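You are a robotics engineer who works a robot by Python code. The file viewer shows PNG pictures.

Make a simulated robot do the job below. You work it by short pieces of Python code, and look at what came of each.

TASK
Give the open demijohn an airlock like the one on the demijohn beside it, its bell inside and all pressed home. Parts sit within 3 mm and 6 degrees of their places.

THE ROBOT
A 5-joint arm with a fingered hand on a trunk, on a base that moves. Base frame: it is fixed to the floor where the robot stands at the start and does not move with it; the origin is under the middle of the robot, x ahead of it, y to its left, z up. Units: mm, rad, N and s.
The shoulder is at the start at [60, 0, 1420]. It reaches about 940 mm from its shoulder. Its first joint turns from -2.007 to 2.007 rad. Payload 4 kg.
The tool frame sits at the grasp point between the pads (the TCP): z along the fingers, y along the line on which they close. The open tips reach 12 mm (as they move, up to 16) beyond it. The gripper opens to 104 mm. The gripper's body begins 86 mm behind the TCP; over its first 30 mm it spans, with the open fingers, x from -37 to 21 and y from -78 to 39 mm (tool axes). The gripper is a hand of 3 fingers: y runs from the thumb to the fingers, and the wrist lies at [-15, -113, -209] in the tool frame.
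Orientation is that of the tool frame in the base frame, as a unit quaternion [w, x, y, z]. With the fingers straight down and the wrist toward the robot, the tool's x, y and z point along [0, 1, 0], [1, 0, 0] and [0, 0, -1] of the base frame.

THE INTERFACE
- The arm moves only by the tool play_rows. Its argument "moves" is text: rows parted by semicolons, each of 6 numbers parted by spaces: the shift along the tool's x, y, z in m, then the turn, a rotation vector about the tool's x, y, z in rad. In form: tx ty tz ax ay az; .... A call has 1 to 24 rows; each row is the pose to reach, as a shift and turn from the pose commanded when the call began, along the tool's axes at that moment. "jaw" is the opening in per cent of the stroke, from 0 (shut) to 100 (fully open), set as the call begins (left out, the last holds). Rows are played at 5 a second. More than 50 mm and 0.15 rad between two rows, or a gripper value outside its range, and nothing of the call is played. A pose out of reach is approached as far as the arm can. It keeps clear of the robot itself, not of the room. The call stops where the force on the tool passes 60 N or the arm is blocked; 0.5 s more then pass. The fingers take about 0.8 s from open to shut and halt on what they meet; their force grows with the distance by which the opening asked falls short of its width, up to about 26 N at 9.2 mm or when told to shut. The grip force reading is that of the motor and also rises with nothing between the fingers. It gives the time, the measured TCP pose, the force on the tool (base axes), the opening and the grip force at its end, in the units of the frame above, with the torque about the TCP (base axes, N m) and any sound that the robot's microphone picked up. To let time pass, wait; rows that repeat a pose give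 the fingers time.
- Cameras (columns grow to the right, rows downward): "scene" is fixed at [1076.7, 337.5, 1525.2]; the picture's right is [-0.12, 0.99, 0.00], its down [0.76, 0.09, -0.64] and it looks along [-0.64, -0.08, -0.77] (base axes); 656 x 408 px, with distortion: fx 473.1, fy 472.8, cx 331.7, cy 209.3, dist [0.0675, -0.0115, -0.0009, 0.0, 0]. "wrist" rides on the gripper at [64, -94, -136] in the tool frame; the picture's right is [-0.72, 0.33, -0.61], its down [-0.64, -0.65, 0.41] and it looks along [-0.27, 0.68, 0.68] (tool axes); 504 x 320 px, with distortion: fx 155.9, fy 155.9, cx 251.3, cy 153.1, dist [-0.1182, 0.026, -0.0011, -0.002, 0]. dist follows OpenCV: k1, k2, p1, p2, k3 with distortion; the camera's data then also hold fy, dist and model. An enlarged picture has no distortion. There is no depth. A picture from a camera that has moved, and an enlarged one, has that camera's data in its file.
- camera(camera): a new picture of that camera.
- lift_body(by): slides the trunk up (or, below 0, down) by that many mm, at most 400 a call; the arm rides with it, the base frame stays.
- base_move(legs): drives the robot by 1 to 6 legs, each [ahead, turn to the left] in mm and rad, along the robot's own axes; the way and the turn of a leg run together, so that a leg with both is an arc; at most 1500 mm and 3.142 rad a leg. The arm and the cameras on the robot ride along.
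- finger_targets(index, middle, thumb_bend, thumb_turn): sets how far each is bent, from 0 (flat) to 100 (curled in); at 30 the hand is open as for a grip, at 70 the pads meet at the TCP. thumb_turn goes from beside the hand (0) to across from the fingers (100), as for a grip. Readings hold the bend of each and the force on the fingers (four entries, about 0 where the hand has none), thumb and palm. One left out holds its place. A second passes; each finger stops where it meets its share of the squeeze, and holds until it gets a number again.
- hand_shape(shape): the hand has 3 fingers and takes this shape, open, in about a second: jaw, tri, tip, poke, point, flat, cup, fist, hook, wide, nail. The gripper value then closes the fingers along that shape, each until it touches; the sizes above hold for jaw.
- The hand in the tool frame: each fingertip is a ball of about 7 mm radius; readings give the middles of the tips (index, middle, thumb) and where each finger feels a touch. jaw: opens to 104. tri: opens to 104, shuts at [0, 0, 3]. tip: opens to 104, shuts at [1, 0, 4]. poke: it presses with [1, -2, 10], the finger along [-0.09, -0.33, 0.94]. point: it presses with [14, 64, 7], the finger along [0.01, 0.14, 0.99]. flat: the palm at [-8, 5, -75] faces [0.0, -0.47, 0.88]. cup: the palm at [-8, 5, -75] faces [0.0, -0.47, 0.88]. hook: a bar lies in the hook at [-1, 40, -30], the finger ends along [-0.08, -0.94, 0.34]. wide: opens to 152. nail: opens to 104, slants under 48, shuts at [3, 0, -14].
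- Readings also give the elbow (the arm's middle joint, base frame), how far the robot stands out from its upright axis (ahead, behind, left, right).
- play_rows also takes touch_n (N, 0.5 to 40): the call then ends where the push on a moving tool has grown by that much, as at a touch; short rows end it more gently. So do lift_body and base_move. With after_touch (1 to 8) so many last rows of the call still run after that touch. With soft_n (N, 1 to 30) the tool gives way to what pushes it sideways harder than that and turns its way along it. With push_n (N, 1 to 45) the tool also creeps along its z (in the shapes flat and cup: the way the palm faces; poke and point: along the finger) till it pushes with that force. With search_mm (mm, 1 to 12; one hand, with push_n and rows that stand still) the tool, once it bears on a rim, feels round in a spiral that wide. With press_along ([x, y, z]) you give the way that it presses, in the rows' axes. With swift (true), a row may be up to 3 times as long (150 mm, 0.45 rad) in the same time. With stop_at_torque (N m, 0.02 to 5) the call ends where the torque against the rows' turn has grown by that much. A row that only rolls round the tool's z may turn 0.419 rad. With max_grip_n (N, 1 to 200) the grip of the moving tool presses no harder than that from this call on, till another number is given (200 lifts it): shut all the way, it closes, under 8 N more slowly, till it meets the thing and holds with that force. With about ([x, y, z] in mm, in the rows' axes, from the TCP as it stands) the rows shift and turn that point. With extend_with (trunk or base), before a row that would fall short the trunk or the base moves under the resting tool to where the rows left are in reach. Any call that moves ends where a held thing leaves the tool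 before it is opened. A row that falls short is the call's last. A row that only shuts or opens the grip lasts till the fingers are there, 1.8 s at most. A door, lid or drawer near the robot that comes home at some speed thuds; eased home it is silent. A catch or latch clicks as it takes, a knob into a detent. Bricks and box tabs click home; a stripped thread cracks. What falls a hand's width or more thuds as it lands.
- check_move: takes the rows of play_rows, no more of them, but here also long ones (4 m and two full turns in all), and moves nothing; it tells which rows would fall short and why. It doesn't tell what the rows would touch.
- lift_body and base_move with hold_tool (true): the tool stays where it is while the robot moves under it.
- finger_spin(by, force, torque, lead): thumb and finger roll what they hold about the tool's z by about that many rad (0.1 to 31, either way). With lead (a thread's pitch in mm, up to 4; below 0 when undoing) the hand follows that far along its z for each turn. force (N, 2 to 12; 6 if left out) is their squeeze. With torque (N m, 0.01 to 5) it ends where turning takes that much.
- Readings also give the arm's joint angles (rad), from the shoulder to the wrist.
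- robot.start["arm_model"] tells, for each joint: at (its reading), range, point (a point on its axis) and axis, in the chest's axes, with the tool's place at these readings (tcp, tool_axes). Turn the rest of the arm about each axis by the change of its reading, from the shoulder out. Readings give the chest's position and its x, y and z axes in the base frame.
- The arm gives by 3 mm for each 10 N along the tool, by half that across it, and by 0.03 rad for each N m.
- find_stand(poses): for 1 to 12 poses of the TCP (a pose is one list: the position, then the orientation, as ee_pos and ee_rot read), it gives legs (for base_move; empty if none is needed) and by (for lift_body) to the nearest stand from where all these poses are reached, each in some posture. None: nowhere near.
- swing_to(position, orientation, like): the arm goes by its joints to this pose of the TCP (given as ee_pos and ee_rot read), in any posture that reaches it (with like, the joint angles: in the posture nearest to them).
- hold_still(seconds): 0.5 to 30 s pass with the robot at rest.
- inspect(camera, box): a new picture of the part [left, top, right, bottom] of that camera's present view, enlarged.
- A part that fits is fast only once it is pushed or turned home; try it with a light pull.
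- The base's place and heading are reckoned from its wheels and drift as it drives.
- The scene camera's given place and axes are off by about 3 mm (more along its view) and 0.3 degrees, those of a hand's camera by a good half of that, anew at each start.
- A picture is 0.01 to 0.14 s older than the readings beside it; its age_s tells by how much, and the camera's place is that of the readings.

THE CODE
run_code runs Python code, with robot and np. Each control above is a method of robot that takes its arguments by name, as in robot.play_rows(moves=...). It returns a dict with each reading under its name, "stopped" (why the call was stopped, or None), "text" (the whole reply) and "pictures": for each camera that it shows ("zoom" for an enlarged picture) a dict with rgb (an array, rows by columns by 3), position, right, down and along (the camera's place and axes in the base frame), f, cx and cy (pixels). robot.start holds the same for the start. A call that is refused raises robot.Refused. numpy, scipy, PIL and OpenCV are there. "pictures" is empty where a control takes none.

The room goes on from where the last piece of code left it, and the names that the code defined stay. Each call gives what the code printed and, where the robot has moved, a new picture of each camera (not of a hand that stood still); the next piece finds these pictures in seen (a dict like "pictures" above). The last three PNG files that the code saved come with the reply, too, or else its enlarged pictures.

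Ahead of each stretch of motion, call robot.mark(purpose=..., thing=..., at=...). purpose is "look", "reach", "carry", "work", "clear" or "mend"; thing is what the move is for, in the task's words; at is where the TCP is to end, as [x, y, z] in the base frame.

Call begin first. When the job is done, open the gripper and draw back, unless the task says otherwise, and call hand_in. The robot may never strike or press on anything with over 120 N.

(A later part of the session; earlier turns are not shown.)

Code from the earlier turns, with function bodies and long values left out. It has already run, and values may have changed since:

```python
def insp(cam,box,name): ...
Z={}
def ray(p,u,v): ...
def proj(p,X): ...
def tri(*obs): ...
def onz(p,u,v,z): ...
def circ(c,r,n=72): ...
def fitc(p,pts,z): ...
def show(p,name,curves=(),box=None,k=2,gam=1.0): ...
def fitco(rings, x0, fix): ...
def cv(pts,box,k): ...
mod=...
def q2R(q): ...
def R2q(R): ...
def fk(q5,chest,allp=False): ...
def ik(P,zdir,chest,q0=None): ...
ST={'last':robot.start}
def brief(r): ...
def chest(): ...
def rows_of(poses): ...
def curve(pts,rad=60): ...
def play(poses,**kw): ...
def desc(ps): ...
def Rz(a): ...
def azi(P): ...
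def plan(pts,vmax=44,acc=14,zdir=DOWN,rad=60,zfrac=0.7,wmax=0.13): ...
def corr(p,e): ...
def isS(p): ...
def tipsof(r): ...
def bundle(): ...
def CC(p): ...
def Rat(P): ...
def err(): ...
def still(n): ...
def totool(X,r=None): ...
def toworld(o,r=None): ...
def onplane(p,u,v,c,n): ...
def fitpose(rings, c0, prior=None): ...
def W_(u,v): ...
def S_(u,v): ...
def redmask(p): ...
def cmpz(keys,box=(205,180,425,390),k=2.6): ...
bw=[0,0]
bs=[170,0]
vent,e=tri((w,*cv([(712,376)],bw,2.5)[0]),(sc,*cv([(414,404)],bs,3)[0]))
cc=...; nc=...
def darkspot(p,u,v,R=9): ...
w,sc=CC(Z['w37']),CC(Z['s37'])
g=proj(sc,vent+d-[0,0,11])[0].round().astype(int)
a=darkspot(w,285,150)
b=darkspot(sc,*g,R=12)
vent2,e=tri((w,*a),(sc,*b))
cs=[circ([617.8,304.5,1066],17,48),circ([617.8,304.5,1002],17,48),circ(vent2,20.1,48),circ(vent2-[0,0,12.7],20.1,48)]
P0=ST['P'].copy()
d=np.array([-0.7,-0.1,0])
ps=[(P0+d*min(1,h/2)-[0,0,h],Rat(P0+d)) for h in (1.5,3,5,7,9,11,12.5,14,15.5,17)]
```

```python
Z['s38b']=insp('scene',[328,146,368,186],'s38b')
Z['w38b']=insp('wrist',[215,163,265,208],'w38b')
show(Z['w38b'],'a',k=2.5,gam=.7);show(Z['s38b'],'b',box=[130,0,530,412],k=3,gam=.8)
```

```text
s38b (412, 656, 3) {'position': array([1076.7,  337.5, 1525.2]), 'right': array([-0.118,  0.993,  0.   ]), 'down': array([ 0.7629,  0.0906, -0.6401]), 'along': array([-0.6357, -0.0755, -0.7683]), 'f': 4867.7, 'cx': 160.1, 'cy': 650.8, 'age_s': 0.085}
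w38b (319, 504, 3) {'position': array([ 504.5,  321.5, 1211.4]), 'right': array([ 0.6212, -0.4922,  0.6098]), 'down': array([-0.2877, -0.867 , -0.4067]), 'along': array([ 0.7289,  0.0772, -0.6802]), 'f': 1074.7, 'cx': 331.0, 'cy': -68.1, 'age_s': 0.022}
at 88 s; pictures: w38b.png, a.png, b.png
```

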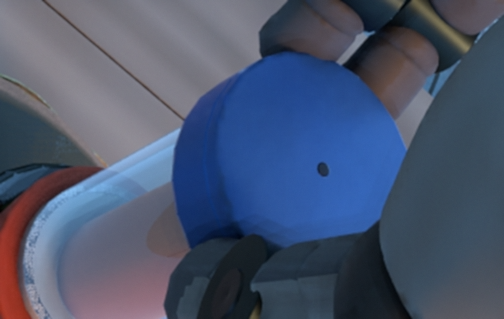

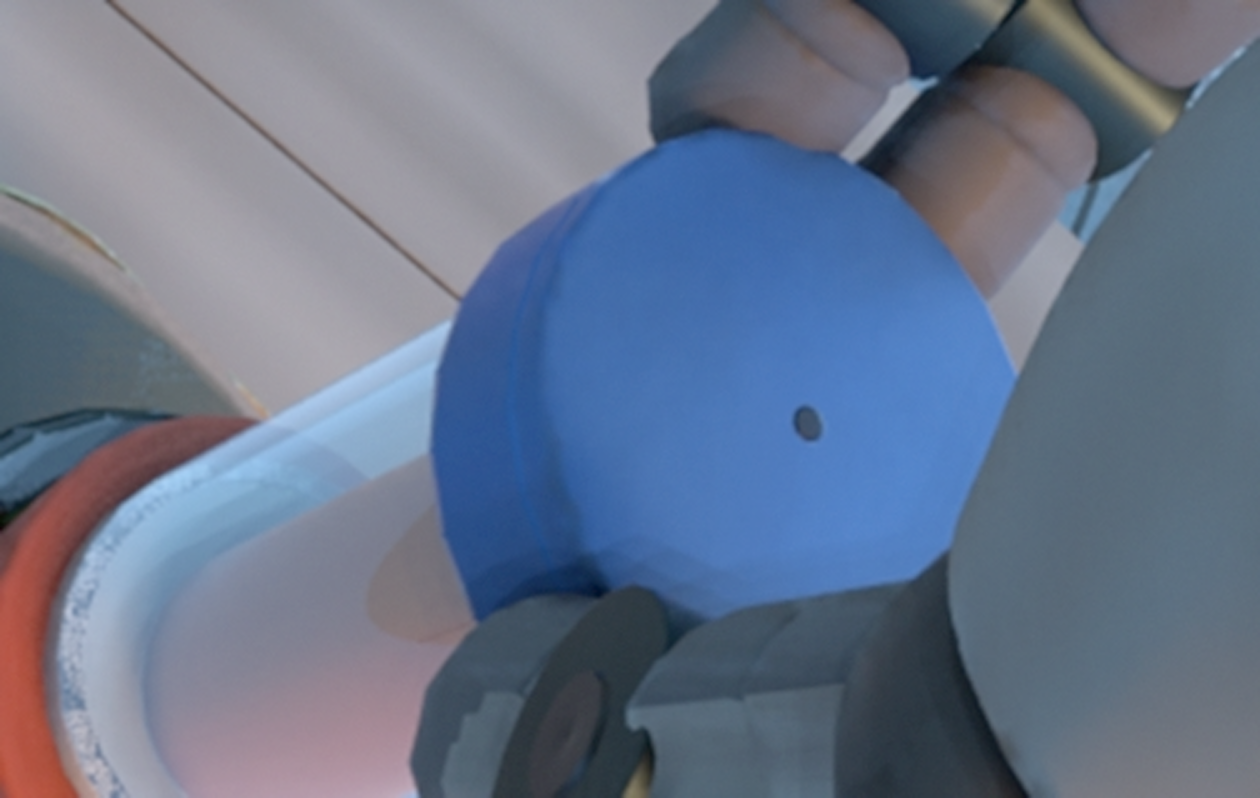

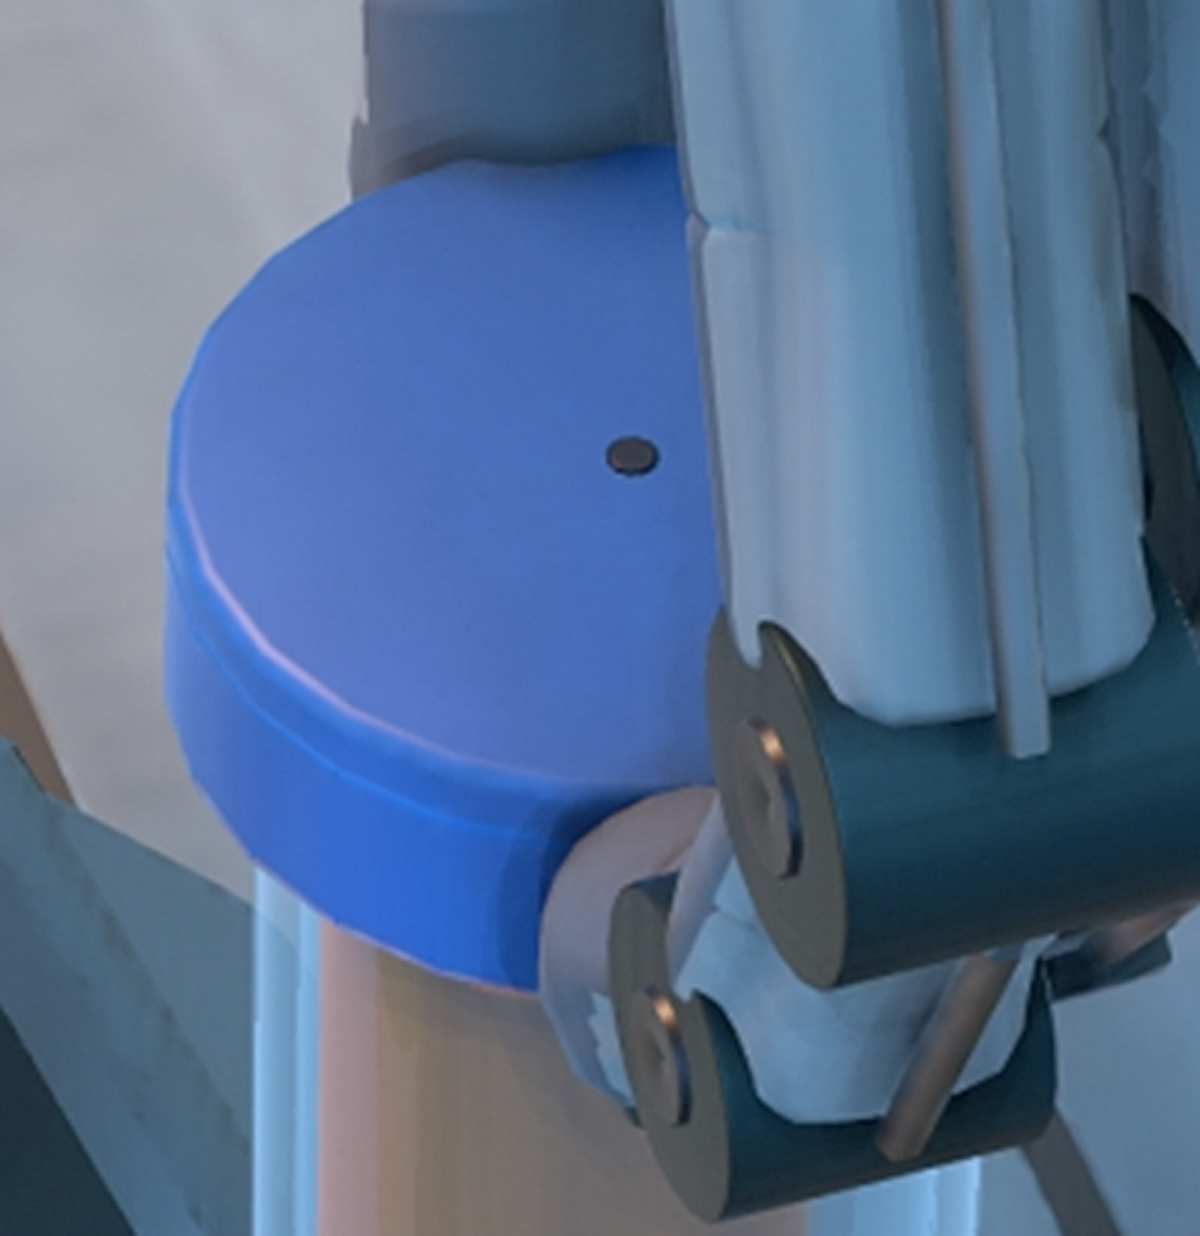

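```python
w,sc=CC(Z['w38b']),CC(Z['s38b']);bs=[130,0]
vent,e=tri((w,*cv([(807,423)],bw,2.5)[0]),(sc,*cv([(632,455)],bs,3)[0]));print('vent',vent,e)
cc,nc=fitpose([(w,cv([(720,128),(800,150),(885,185),(970,275),(1010,365),(660,145),(600,185)],bw,2.5),0.8,20.2),
(w,cv([(503,243),(462,300),(438,375),(431,450),(442,535),(473,615)],bw,2.5),12.7,20.2),
(sc,cv([(440,165),(350,205),(275,255),(210,328),(172,410),(660,146)],bs,3),0.8,20.2),
(sc,cv([(165,685),(190,775),(250,860),(335,925),(440,972),(535,993)],bs,3),12.7,20.2)],vent)
print('cap bottom',(cc-12.7*nc).round(1))
# body axis from silhouettes in the same pictures
def sil(p,u,v):
    o,d=ray(p,u,v);n=np.cross(d,[0,0,1.]);n/=np.linalg.norm(n);return o,n
obs=[(sc,*cv([(254,1000)],bs,3)[0]),(sc,*cv([(254,1200)],bs,3)[0]),(sc,*cv([(979,1200)],bs,3)[0]),(w,*cv([(440,326)],bw,2.5)[0]),(w,*cv([(300,402)],bw,2.5)[0]),(CC(Z['w38']),178,268)]
for ob in obs:
    o,n=sil(*ob);print('n',n.round(2),'body',round(float((np.array([617.8,304.5,0])-o)@n),2),'vent',round(float((vent-o)@n),2))
```

```text
vent [ 618.9  304.3 1078.5] [0.3, 0.3]
top [ 619.1  304.1 1078.4] axis [0.023 0.017 1.   ] tilt 1.6 rms 0.24
cap bottom [ 618.8  303.9 1065.7]
n [-0.11  0.99  0.  ] body 16.51 vent 16.2
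n [-0.11  0.99  0.  ] body 16.49 vent 16.17
n [-0.04  1.    0.  ] body -17.16 vent -17.4
n [-0.02 -1.    0.  ] body 16.23 vent 16.4
n [-0.02 -1.    0.  ] body 16.29 vent 16.47
n [-0.31 -0.95  0.  ] body -17.3 vent -17.46
at 88 s; pictures: none, as the robot has not moved
```

```python
s35=CC(Z['s35'])
rim=fitc(s35,cv([(335,115),(430,128),(510,175),(560,240),(566,285),(545,350),(480,410),(400,438),(330,443),(240,425),(160,378),(112,315),(106,265),(135,195),(200,142),(260,121)],[220,0],3),1065.8);print('rim scene',rim)
print('vent scene',onz(sc,*cv([(632,455)],[130,0],3)[0],1078.4).round(2))
w38=CC(Z['w38'])
show(w38,'a',box=[20,100,240,319],k=5,gam=.8)
print('vent wrist',onz(w,*cv([(807,423)],bw,2.5)[0],1078.4).round(2))
```

```text
rim scene (array([617.58, 304.61,  16.97]), 0.13)
vent scene [ 618.81  304.61 1078.4 ]
vent wrist [ 618.95  304.   1078.4 ]
at 88 s; pictures: a.png
```

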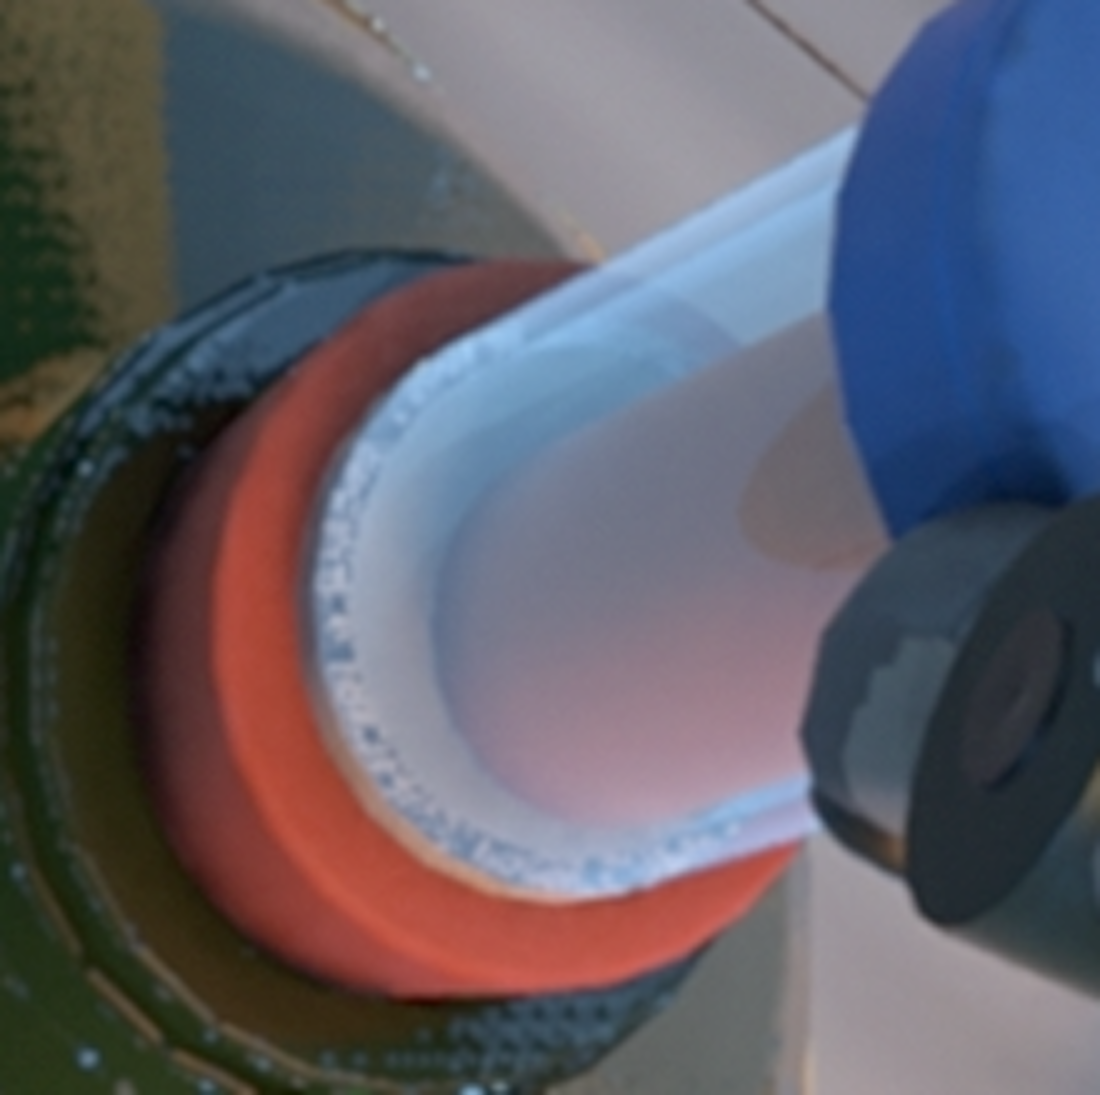

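```python
ST['P']=np.array([618.6,306.9,1073.8]);ST['R']=Rat(ST['P']);P0=ST['P'].copy()
ps=[(P0+np.array(v),Rat(P0+[-1.3,.2,0])) for v in ([-0.7,.1,.3],[-1.3,.2,.3],[-1.3,.2,0],[-1.3,.2,-1.5],[-1.3,.2,-3.5],[-1.3,.2,-5.5],[-1.3,.2,-7.5],[-1.3,.2,-9.5],[-1.3,.2,-11],[-1.3,.2,-12.5])]
r=play(ps,touch_n=6)
Z['w39']=insp('wrist',[205,155,280,220],'w39')
Z['s39']=insp('scene',[322,140,382,215],'s39')
```

```text
t 90.9 stop stopped in row 10: the force on the tool changed by as much as was asked; the commanded pose now lies on the row's line, as far along as the tool got | pos [615.4, 308.3, 1067.6] cmd [ 615.4  308.3 1067.6] z [ 0.003  0.005 -1.   ] F [0.5, -0.3, 1.6] M [0.0, 0.0, -0.01] open 31.6 grip 16.0 
   tips [[5.5, 21.8, 3.5], [-11.3, 23.7, 4.0], [0.1, -23.4, 2.8]] ff [10.3, 6.1, 0.0, 0.1, 15.5, 0.1] chest [0.3, 0.8, 1179.4]
   > touch: [[4.3, 17.9, 3.6], [-10.2, 19.0, 2.7], [-0.8, -20.4, 2.4]]
   > joints allow a turn about the tool's z of: [0.0, 0.0]
   > stopped in row 10: the force on the tool changed by as much as was asked; the commanded pose now lies on the row's line, as far along as the tool got
w39 (319, 504, 3) {'position': array([ 502.3,  321.9, 1202.5]), 'right': array([ 0.6184, -0.4936,  0.6116]), 'down': array([-0.2855, -0.8662, -0.4103]), 'along': array([ 0.7322,  0.0792, -0.6764]), 'f': 738.6, 'cx': 294.7, 'cy': -9.1, 'age_s': 0.048}
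s39 (412, 656, 3) {'position': array([1076.7,  337.5, 1525.2]), 'right': array([-0.118,  0.993,  0.   ]), 'down': array([ 0.7629,  0.0906, -0.6401]), 'along': array([-0.6357, -0.0755, -0.7683]), 'f': 2600.3, 'cx': 216.4, 'cy': 380.2, 'age_s': 0.078}
at 91 s; pictures: scene, wrist, w39.png, s39.png
```

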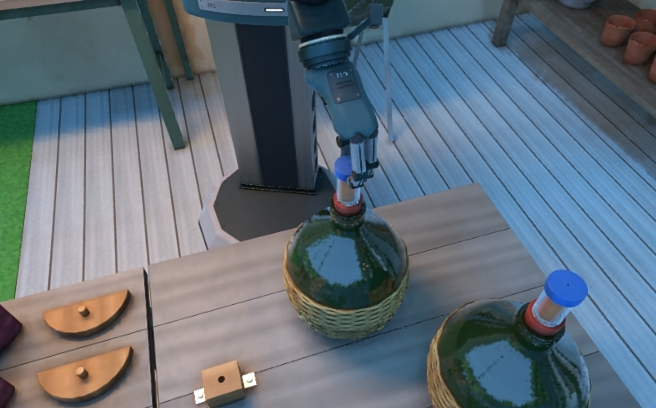

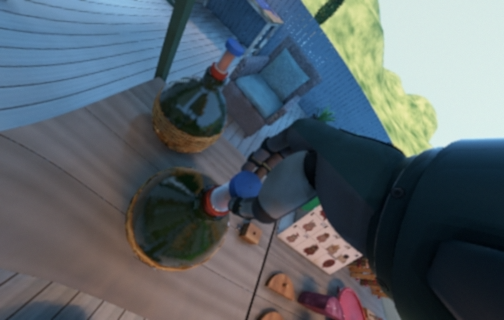

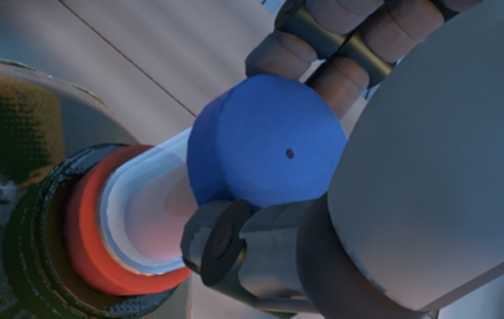

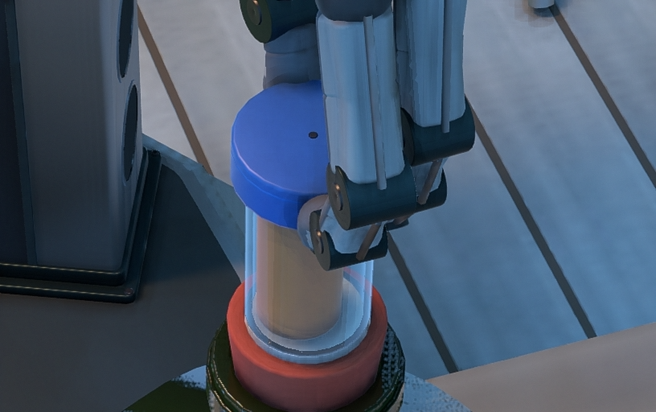

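```python
print(tri((CC(Z['w39']),290,153.5),(CC(Z['s39']),313,135)))
robot.mark(purpose='work',thing='cap',at=[615.6,308,1066])
ST['P']=np.array([617.3,307.1,1065.3]);ST['R']=Rat(ST['P']);P0=ST['P'].copy()
r=play([(P0+[0.3,-0.2,-h],ST['R']) for h in (2,4,6,8,8,8)])
Z['w40']=insp('wrist',[205,155,280,220],'w40')
Z['s40']=insp('scene',[322,140,382,215],'s40')
```

```text
(array([ 617.8,  304.7, 1070. ]), [0.1, 0.1])
t 92.2 stop None | pos [616.6, 307.6, 1064.8] cmd [ 617.6  306.9 1057.3] z [ 0.006  0.006 -1.   ] F [-0.9, 2.3, 13.7] M [0.0, -0.08, -0.02] open 31.9 grip 16.1 
   tips [[5.5, 21.8, 3.5], [-11.3, 23.7, 4.0], [0.1, -23.4, 2.8]] ff [10.6, 6.3, 0.0, 0.1, 15.9, 0.0] chest [-0.4, 0.1, 1179.7]
   > mean force: [-0.7, 1.28, 12.44]
   > touch: [[5.8, 18.5, 3.8], [-10.4, 18.6, 3.3], [-0.4, -19.6, 2.5]]
   > joints allow a turn about the tool's z of: [0.0, 0.0]
   > heard: snap
w40 (319, 504, 3) {'position': array([ 501.8,  321.7, 1198.8]), 'right': array([ 0.6162, -0.4921,  0.615 ]), 'down': array([-0.2822, -0.8668, -0.411 ]), 'along': array([ 0.7353,  0.0797, -0.673 ]), 'f': 738.6, 'cx': 294.7, 'cy': -9.1, 'age_s': 0.021}
s40 (412, 656, 3) {'position': array([1076.7,  337.5, 1525.2]), 'right': array([-0.118,  0.993,  0.   ]), 'down': array([ 0.7629,  0.0906, -0.6401]), 'along': array([-0.6357, -0.0755, -0.7683]), 'f': 2600.3, 'cx': 216.4, 'cy': 380.2, 'age_s': 0.051}
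at 92 s; pictures: scene, wrist, w40.png, s40.png
```

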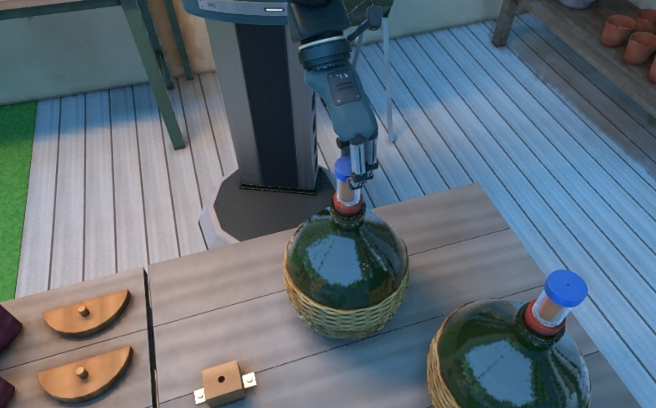

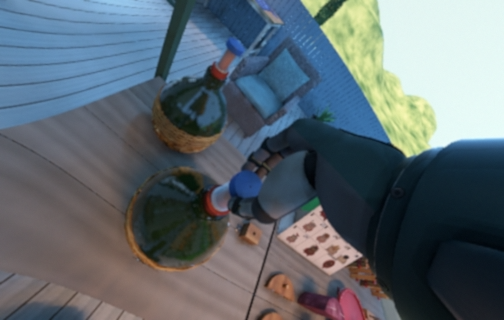

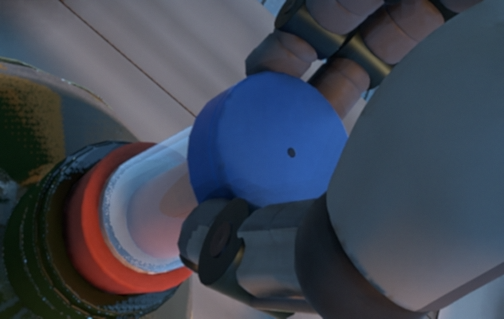

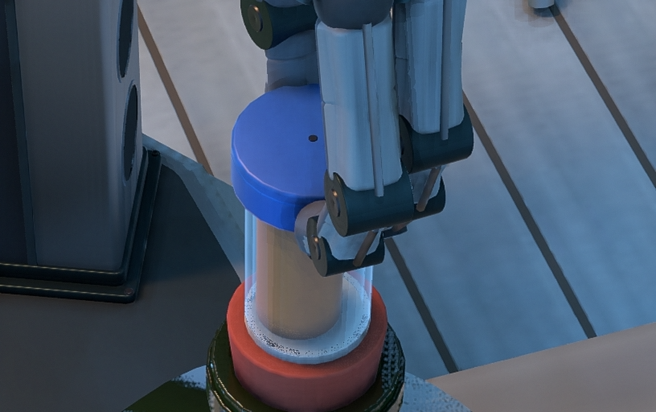

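```python
xy=[617.7,307.1]
r=play([(np.array([*xy,z]),ST['R']) for z in (1060,1062.5,1064,1064.9,1064.9,1064.9,1064.9,1064.9)])
Z['s41']=insp('scene',[322,140,382,215],'s41')
cmpz(['s40','s41'],box=(200,70,420,412),k=3)
```

```text
t 93.9 stop None | pos [616.4, 307.3, 1065.4] cmd [ 617.7  307.1 1064.9] z [ 0.003  0.001 -1.   ] F [-0.5, 3.2, 0.9] M [0.05, -0.1, -0.01] open 31.2 grip 16.2 
   tips [[5.5, 21.8, 3.5], [-11.3, 23.7, 4.0], [0.0, -24.8, 3.8]] ff [10.8, 6.2, 0.0, 0.0, 15.3, 0.0] chest [-0.6, 0.5, 1179.8]
   > mean force: [-0.02, 2.37, 1.06]
   > touch: [[5.0, 17.3, 4.5], [-10.0, 19.4, 3.3], [-1.3, -20.4, 2.1]]
   > joints allow a turn about the tool's z of: [0.0, 0.0]
s41 (412, 656, 3) {'position': array([1076.7,  337.5, 1525.2]), 'right': array([-0.118,  0.993,  0.   ]), 'down': array([ 0.7629,  0.0906, -0.6401]), 'along': array([-0.6357, -0.0755, -0.7683]), 'f': 2600.3, 'cx': 216.4, 'cy': 380.2, 'age_s': 0.079}
at 94 s; pictures: scene, wrist, s41.png, a.png
```

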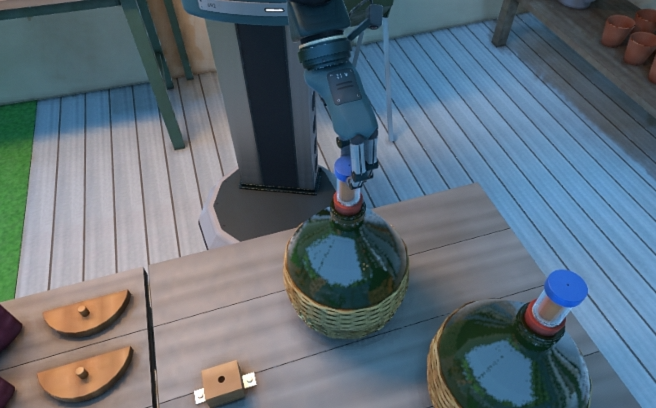

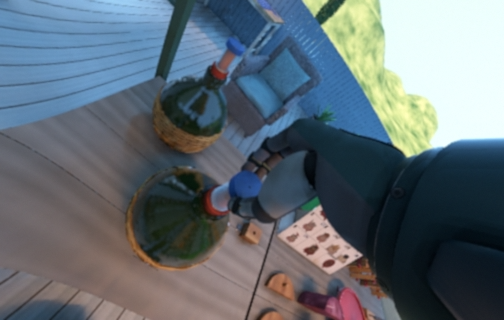

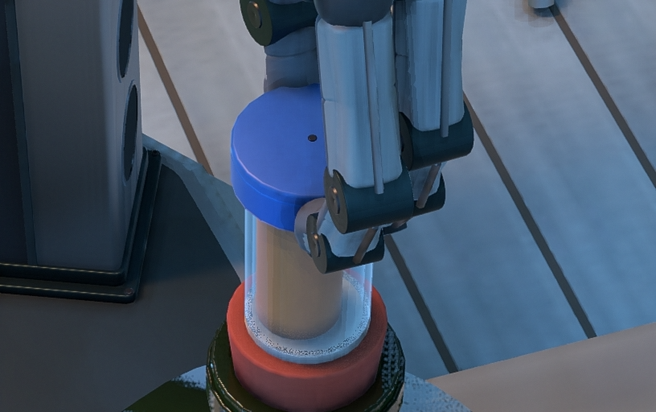

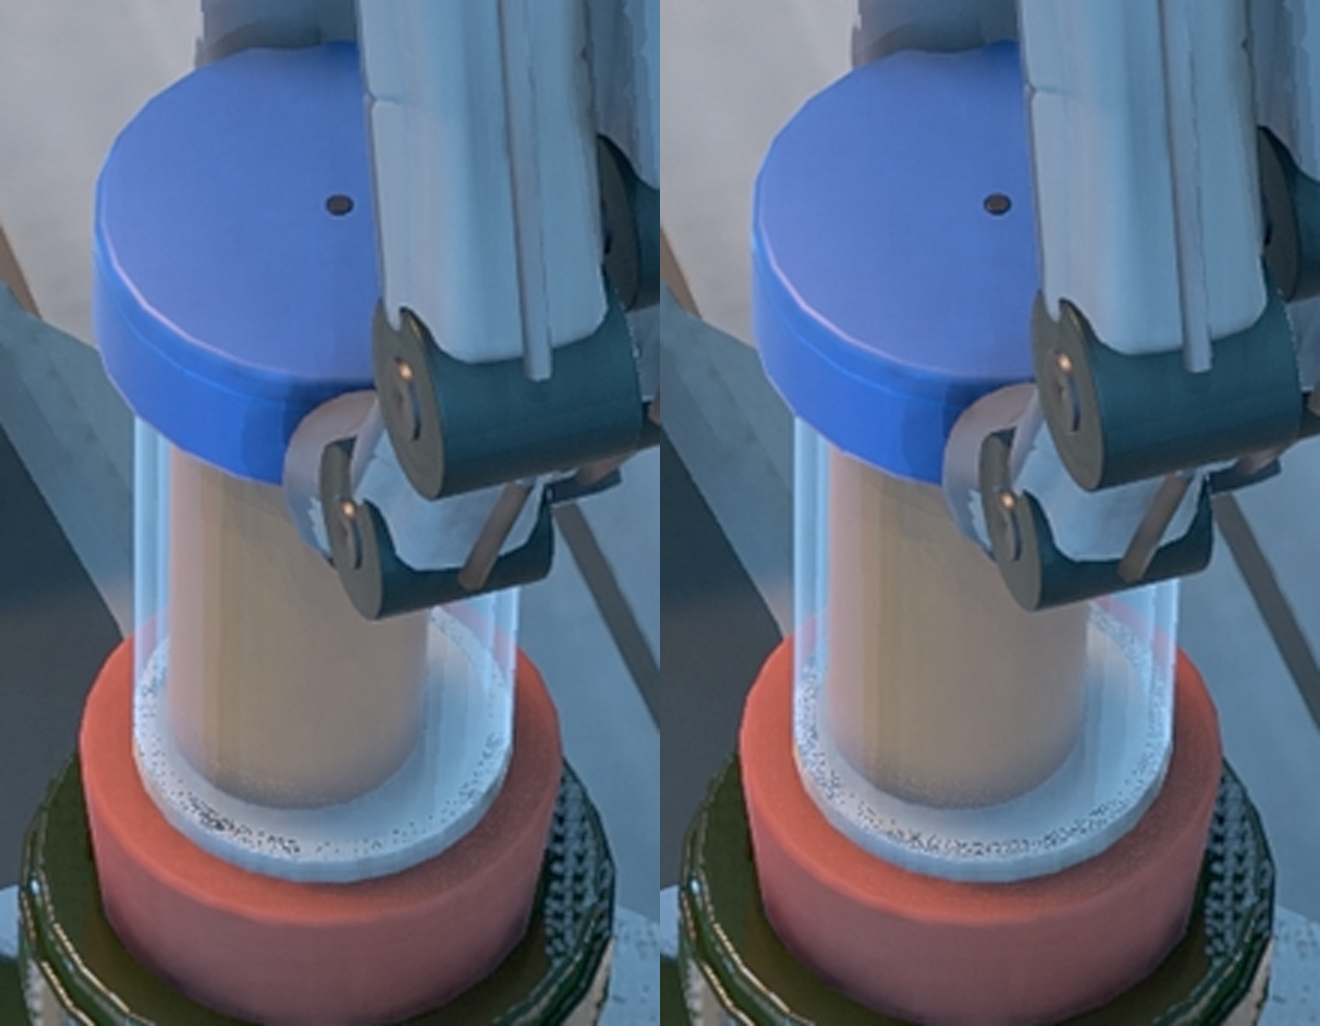

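```python
r=play([(np.array([617.7,307.7,z]),ST['R']) for z in (1065.6,1066.3,1066.3,1066.3,1066.3,1066.3)])
Z['s42']=insp('scene',[322,140,382,215],'s42')
print(darkspot(Z['s40'],313,138),darkspot(Z['s41'],313,138),darkspot(Z['s42'],313,138))
```

```text
t 95.2 stop None | pos [616.6, 309.0, 1066.0] cmd [ 617.7  307.7 1066.3] z [ 0.002  0.003 -1.   ] F [-1.2, 1.3, -1.9] M [0.11, -0.06, -0.04] open 29.9 grip 15.9 
   tips [[5.5, 21.8, 3.5], [-11.3, 23.7, 4.0], [-0.9, -25.1, 2.6]] ff [9.0, 5.9, 0.1, 0.0, 15.5, 0.0] chest [-0.4, 0.3, 1179.8]
   > mean force: [-0.82, 1.0, -1.27]
   > touch: [[5.4, 16.6, 4.2], [-10.7, 18.9, 3.2], [-0.9, -20.0, 1.8]]
   > joints allow a turn about the tool's z of: [0.0, 0.0]
s42 (412, 656, 3) {'position': array([1076.7,  337.5, 1525.2]), 'right': array([-0.118,  0.993,  0.   ]), 'down': array([ 0.7629,  0.0906, -0.6401]), 'along': array([-0.6357, -0.0755, -0.7683]), 'f': 2600.3, 'cx': 216.4, 'cy': 380.2, 'age_s': 0.042}
(np.float64(312.70035509423656), np.float64(137.91586998087953)) (np.float64(312.08607113765953), np.float64(137.66494705403204)) (np.float64(312.6297763939994), np.float64(137.87291253891877))
at 95 s; pictures: scene, wrist, s42.png
```

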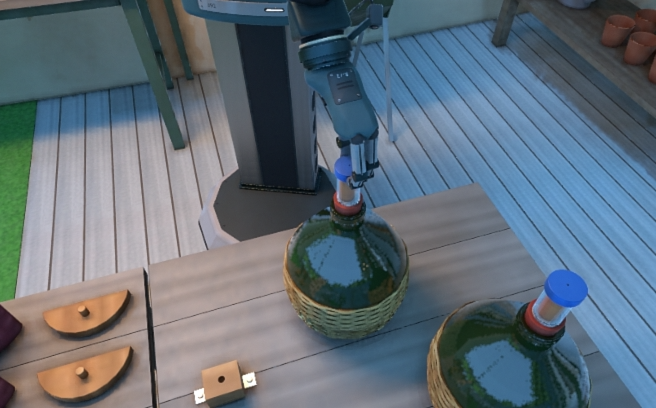

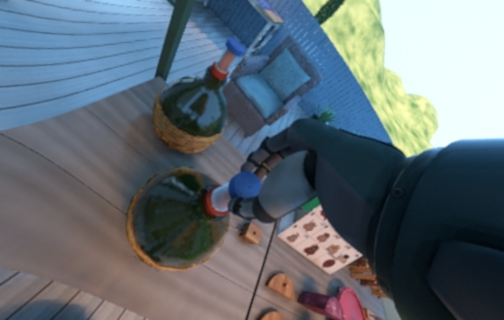

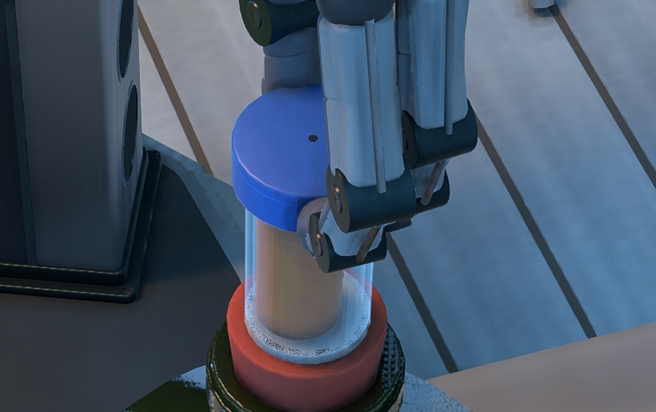

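```python
robot.mark(purpose='clear',thing='airlock',at=[480,230,1150])
r=play(still(1),jaw=75,max_grip_n=200)
P0=ST['P']
ps=plan([[P0[0],P0[1],1135],[480,230,1150]],rad=35,acc=11)
r=play(ps,jaw=100)
Z['f1']=insp('scene',[320,145,378,222],'f1')
Z['f2']=insp('scene',[505,262,600,355],'f2')
show(Z['f1'],'b',box=[210,0,450,412],k=3,gam=.9)
```

```text
t 96.6 stop None | pos [616.1, 308.3, 1067.0] cmd [ 617.7  307.7 1066.3] z [-0.001  0.003 -1.   ] F [0.4, -0.7, 0.6] M [0.0, 0.01, 0.05] open 77.4 grip 0.1 
   tips [[6.4, 45.6, 3.8], [-12.0, 45.7, 4.5], [-0.1, -47.5, 3.0]] ff [0.0, 0.0, 0.1, 0.1, 0.0, 0.1] chest [-0.4, 0.2, 1179.8]
   > mean force: [-0.56, 0.1, -0.5]
   > joints allow a turn about the tool's z of: [0.0, 0.0]
t 98.8 stop None | pos [478.1, 229.7, 1150.9] cmd [ 480.  230. 1150.] z [-0.001  0.006 -1.   ] F [-0.4, -0.6, -0.8] M [0.0, -0.01, -0.04] open 102.0 grip 0.1 
   tips [[6.1, 59.3, 2.8], [-11.3, 58.7, 3.5], [-0.5, -59.5, 1.7]] ff [0.1, 0.0, 0.0, 0.0, 0.0, 0.1] chest [-0.5, 0.2, 1179.8]
   > joints allow a turn about the tool's z of: [0.0, 0.0]
f1 (412, 656, 3) {'position': array([1076.7,  337.5, 1525.2]), 'right': array([-0.118,  0.993,  0.   ]), 'down': array([ 0.7629,  0.0906, -0.6401]), 'along': array([-0.6357, -0.0755, -0.7683]), 'f': 2531.6, 'cx': 235.5, 'cy': 343.7, 'age_s': 0.099}
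f2 (412, 656, 3) {'position': array([1076.7,  337.5, 1525.2]), 'right': array([-0.118,  0.993,  0.   ]), 'down': array([ 0.7629,  0.0906, -0.6401]), 'along': array([-0.6357, -0.0755, -0.7683]), 'f': 2115.6, 'cx': -642.2, 'cy': -231.7, 'age_s': 0.099}
at 99 s; pictures: scene, wrist, f1.png, f2.png, b.png
```

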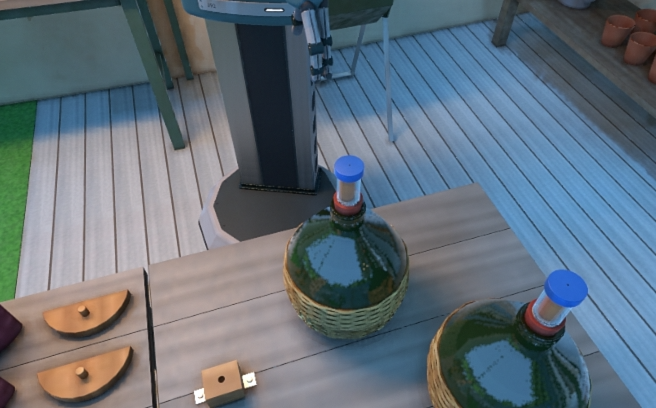

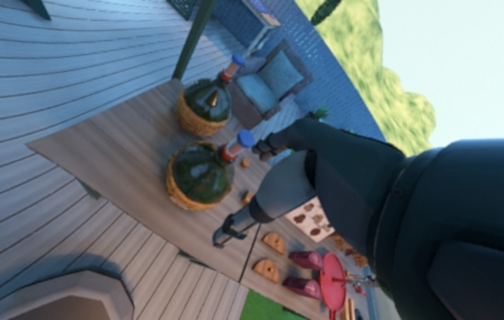

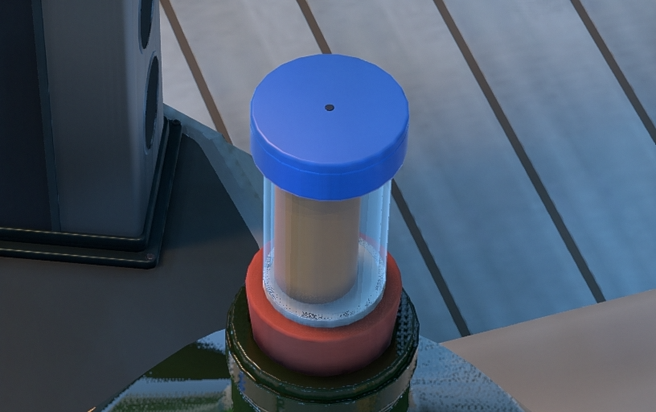

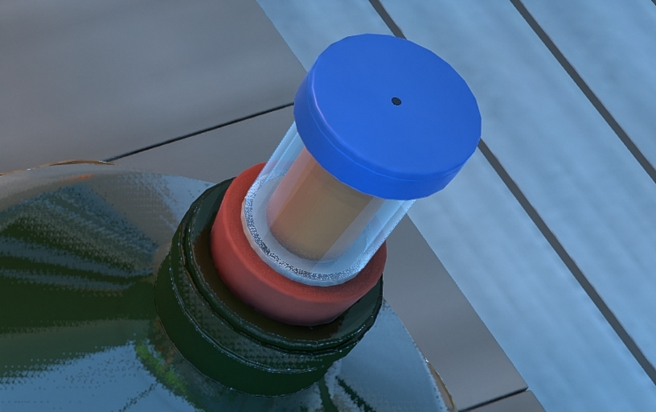

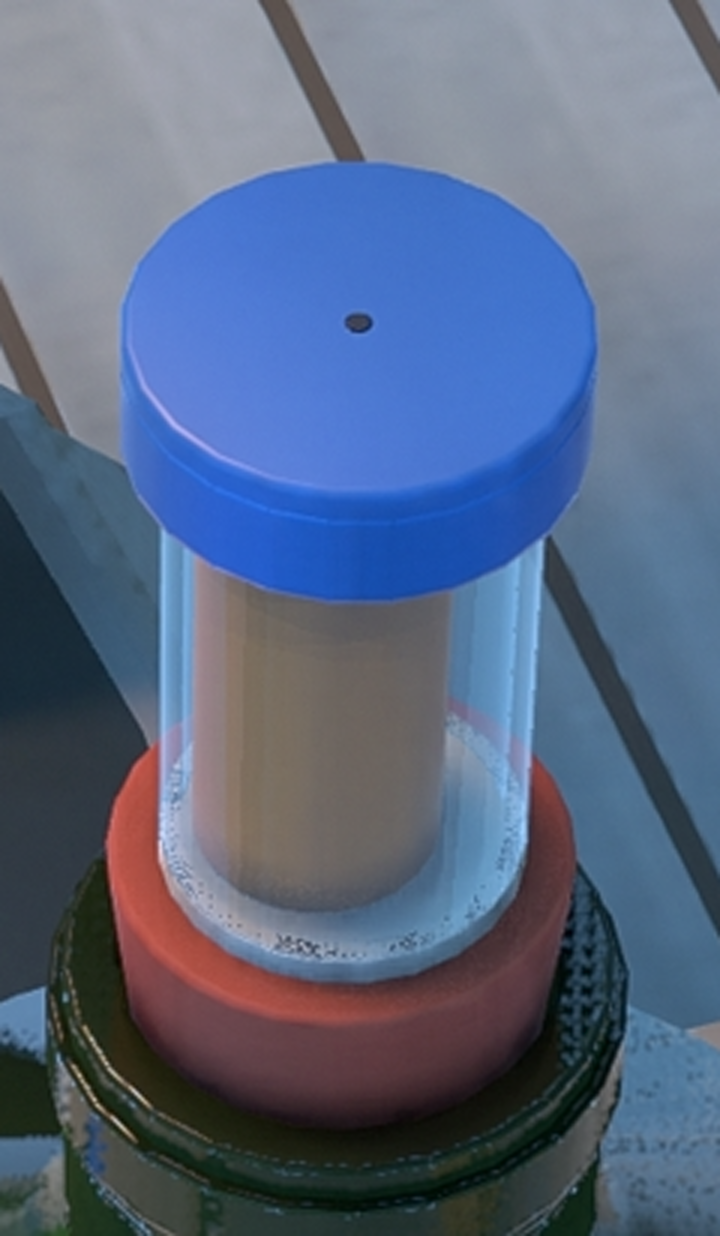

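```python
F=CC(Z['f1']);b=[210,0]
rings=[(F,cv([(350,161),(440,172),(530,220),(590,295),(270,175),(185,220),(128,295)],b,3),'zc-0.5','rc'),
(F,cv([(124,465),(150,520),(220,572),(300,598),(380,602),(470,582),(545,535),(580,490)],b,3),'zcb','rc'),
(F,cv([(160,860),(185,920),(250,965),(340,982),(430,968),(500,920),(525,870)],b,3),'zb','rb'),
(F,cv([(150,750),(112,810),(108,860),(135,935),(220,995),(340,1022),(460,995),(550,925),(577,850),(560,790)],b,3),'zg','rg'),
(F,cv([(130,1020),(175,1080),(250,1117),(340,1130),(440,1112),(520,1060),(548,1010)],b,3),'zn','ri')]
d=fitco(rings,dict(x=617.7,y=304.6,zc=1068,rc=20.1,zcb=1055,zb=1002,rb=17,zg=1002,rg=21.6,zn=986,ri=20.4),dict(rc=20.2,rb=17,rg=21.58,ri=20.46))
print('new  : bung',round(d['zg']-d['zn'],1),'body',round(d['zb']-d['zn'],1),'cap',round(d['zc']-d['zn'],1))
print('model: bung',round(mod['zg']-mod['zn'],1),'body',round(mod['zb']-mod['zn'],1),'cap',round(mod['zc']-mod['zn'],1))
Z['f3']=insp('scene',[332,180,366,212],'f3')
Z['f4']=insp('wrist',[212,125,262,168],'f4')
show(Z['f3'],'a',box=[110,0,550,412],k=2.5,gam=.85);show(Z['f4'],'b',k=2.5,gam=.85)
```

```text
{'x': 617.08, 'y': 304.53, 'zc': 1068.38, 'zcb': 1054.86, 'zb': 1000.93, 'zg': 1000.95, 'zn': 983.84, 'rc': 20.2, 'rb': 17, 'rg': 21.58, 'ri': 20.46} rms 0.24
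new  : bung 17.1 body 17.1 cap 84.5
model: bung 15.3 body 16.2 cap 82.0
f3 (412, 656, 3) {'position': array([1076.7,  337.5, 1525.2]), 'right': array([-0.118,  0.993,  0.   ]), 'down': array([ 0.7629,  0.0906, -0.6401]), 'along': array([-0.6357, -0.0755, -0.7683]), 'f': 6093.9, 'cx': 104.8, 'cy': 376.9, 'age_s': 0.099}
f4 (319, 504, 3) {'position': array([ 364.5,  246.4, 1287.2]), 'right': array([ 0.6151, -0.4975,  0.6117]), 'down': array([-0.2937, -0.8646, -0.4078]), 'along': array([ 0.7318,  0.0712, -0.6778]), 'f': 1145.4, 'cx': 358.5, 'cy': 208.8, 'age_s': 0.036}
at 99 s; pictures: f4.png, a.png, b.png
```

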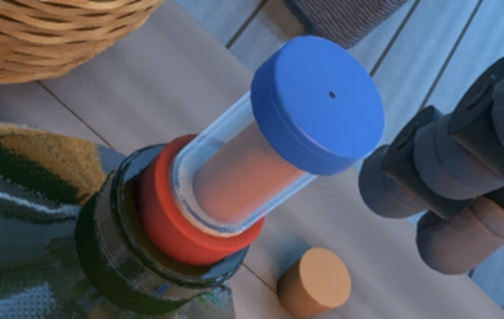

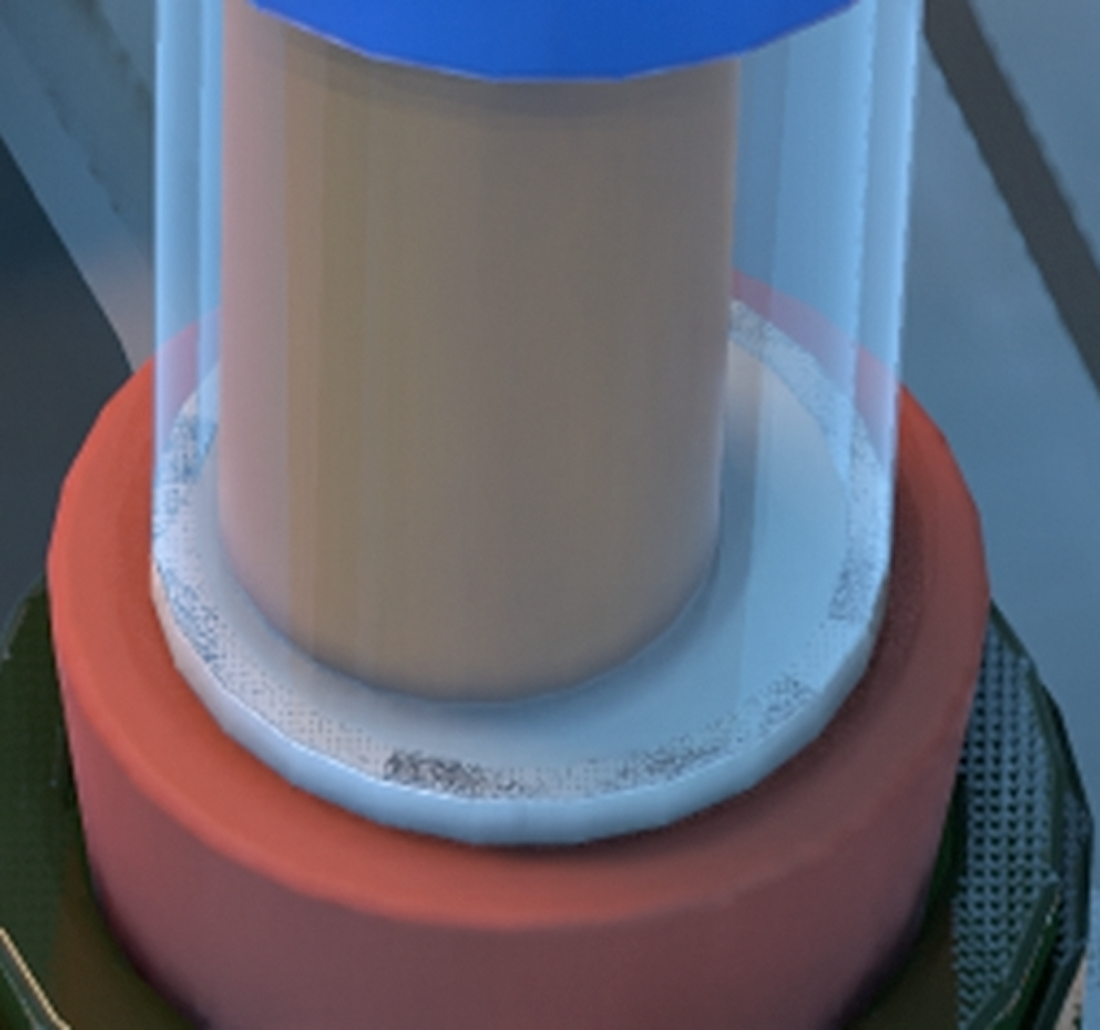

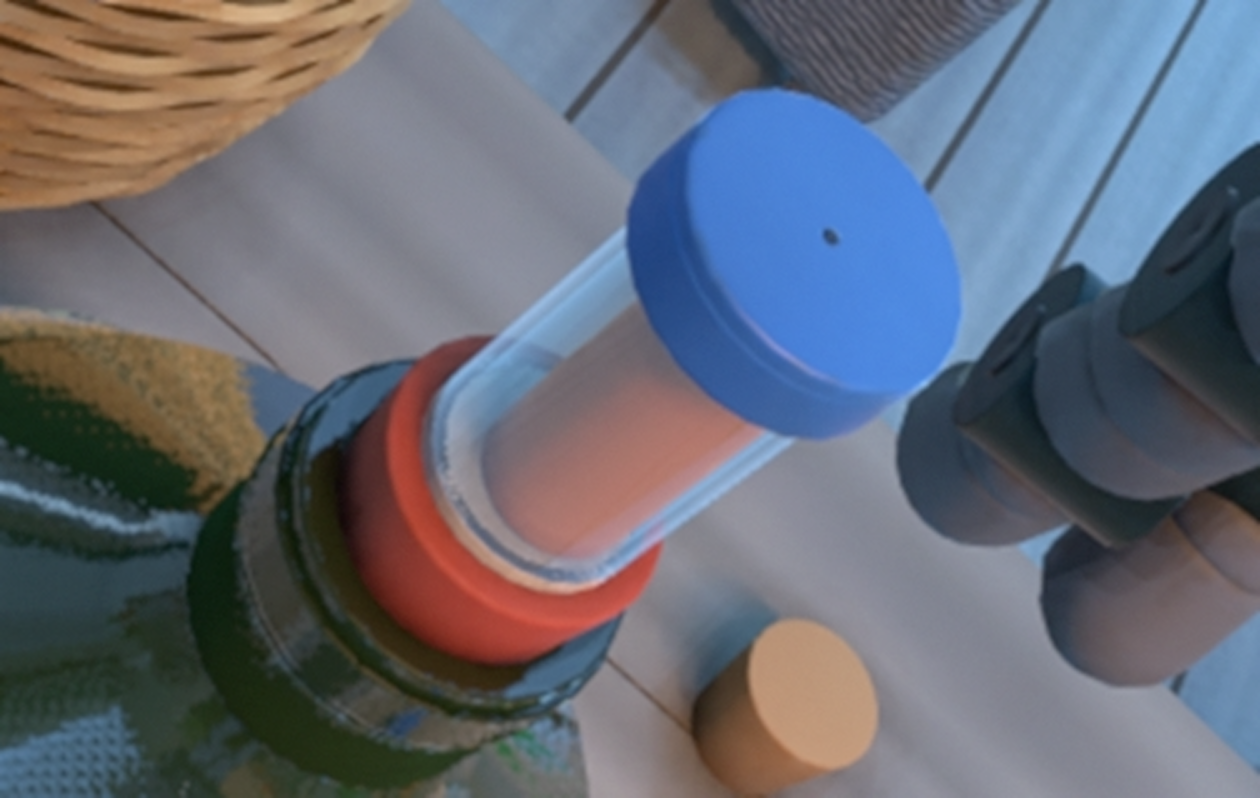

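```python
Z['f5']=insp('wrist',[212,48,256,90],'f5')
a=darkspot(Z['f4'],332,94,6);print(a)
print('new vent',tri((CC(Z['f4']),*a),(CC(Z['f1']),*darkspot(Z['f1'],329,107))))
for z in (1066,1068,1070):
    X=onz(CC(Z['f2']),*darkspot(Z['f2'],396,101),z);print(z,X.round(1),proj(CC(Z['f5']),X).round(1))
show(Z['f5'],'a',k=2.5,gam=.85)
```

```text
f5 (319, 504, 3) {'position': array([ 364.5,  246.4, 1287.2]), 'right': array([ 0.6151, -0.4975,  0.6117]), 'down': array([-0.2937, -0.8646, -0.4078]), 'along': array([ 0.7318,  0.0712, -0.6778]), 'f': 1053.1, 'cx': 374.9, 'cy': 752.8, 'age_s': 0.036}
(np.float64(331.7254381306426), np.float64(94.36643653744025))
new vent (array([ 617. ,  304.6, 1068.3]), [0.0, 0.0])
1066 [ 774.9  561.1 1066. ] [[285.   81.2]]
1068 [ 776.2  560.1 1068. ] [[290.6  79.7]]
1070 [ 777.5  559.2 1070. ] [[296.1  78.2]]
at 99 s; pictures: f5.png, a.png
```

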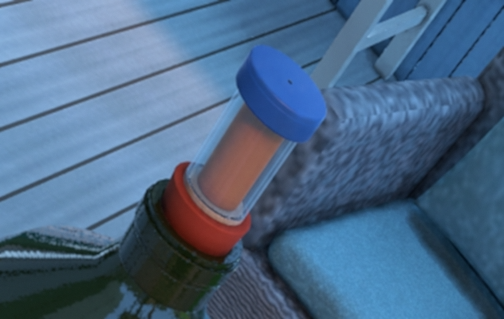

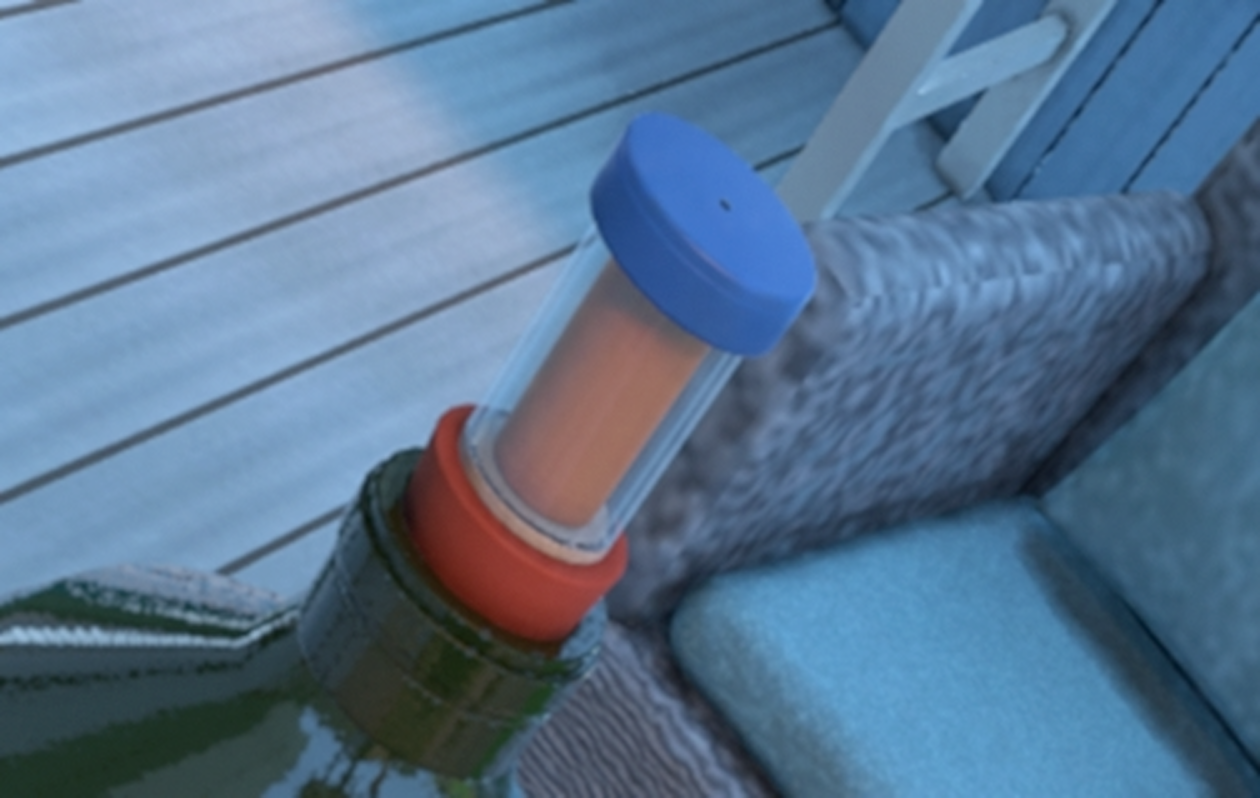

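Request:
hand_in()

```text
Handed in.
```

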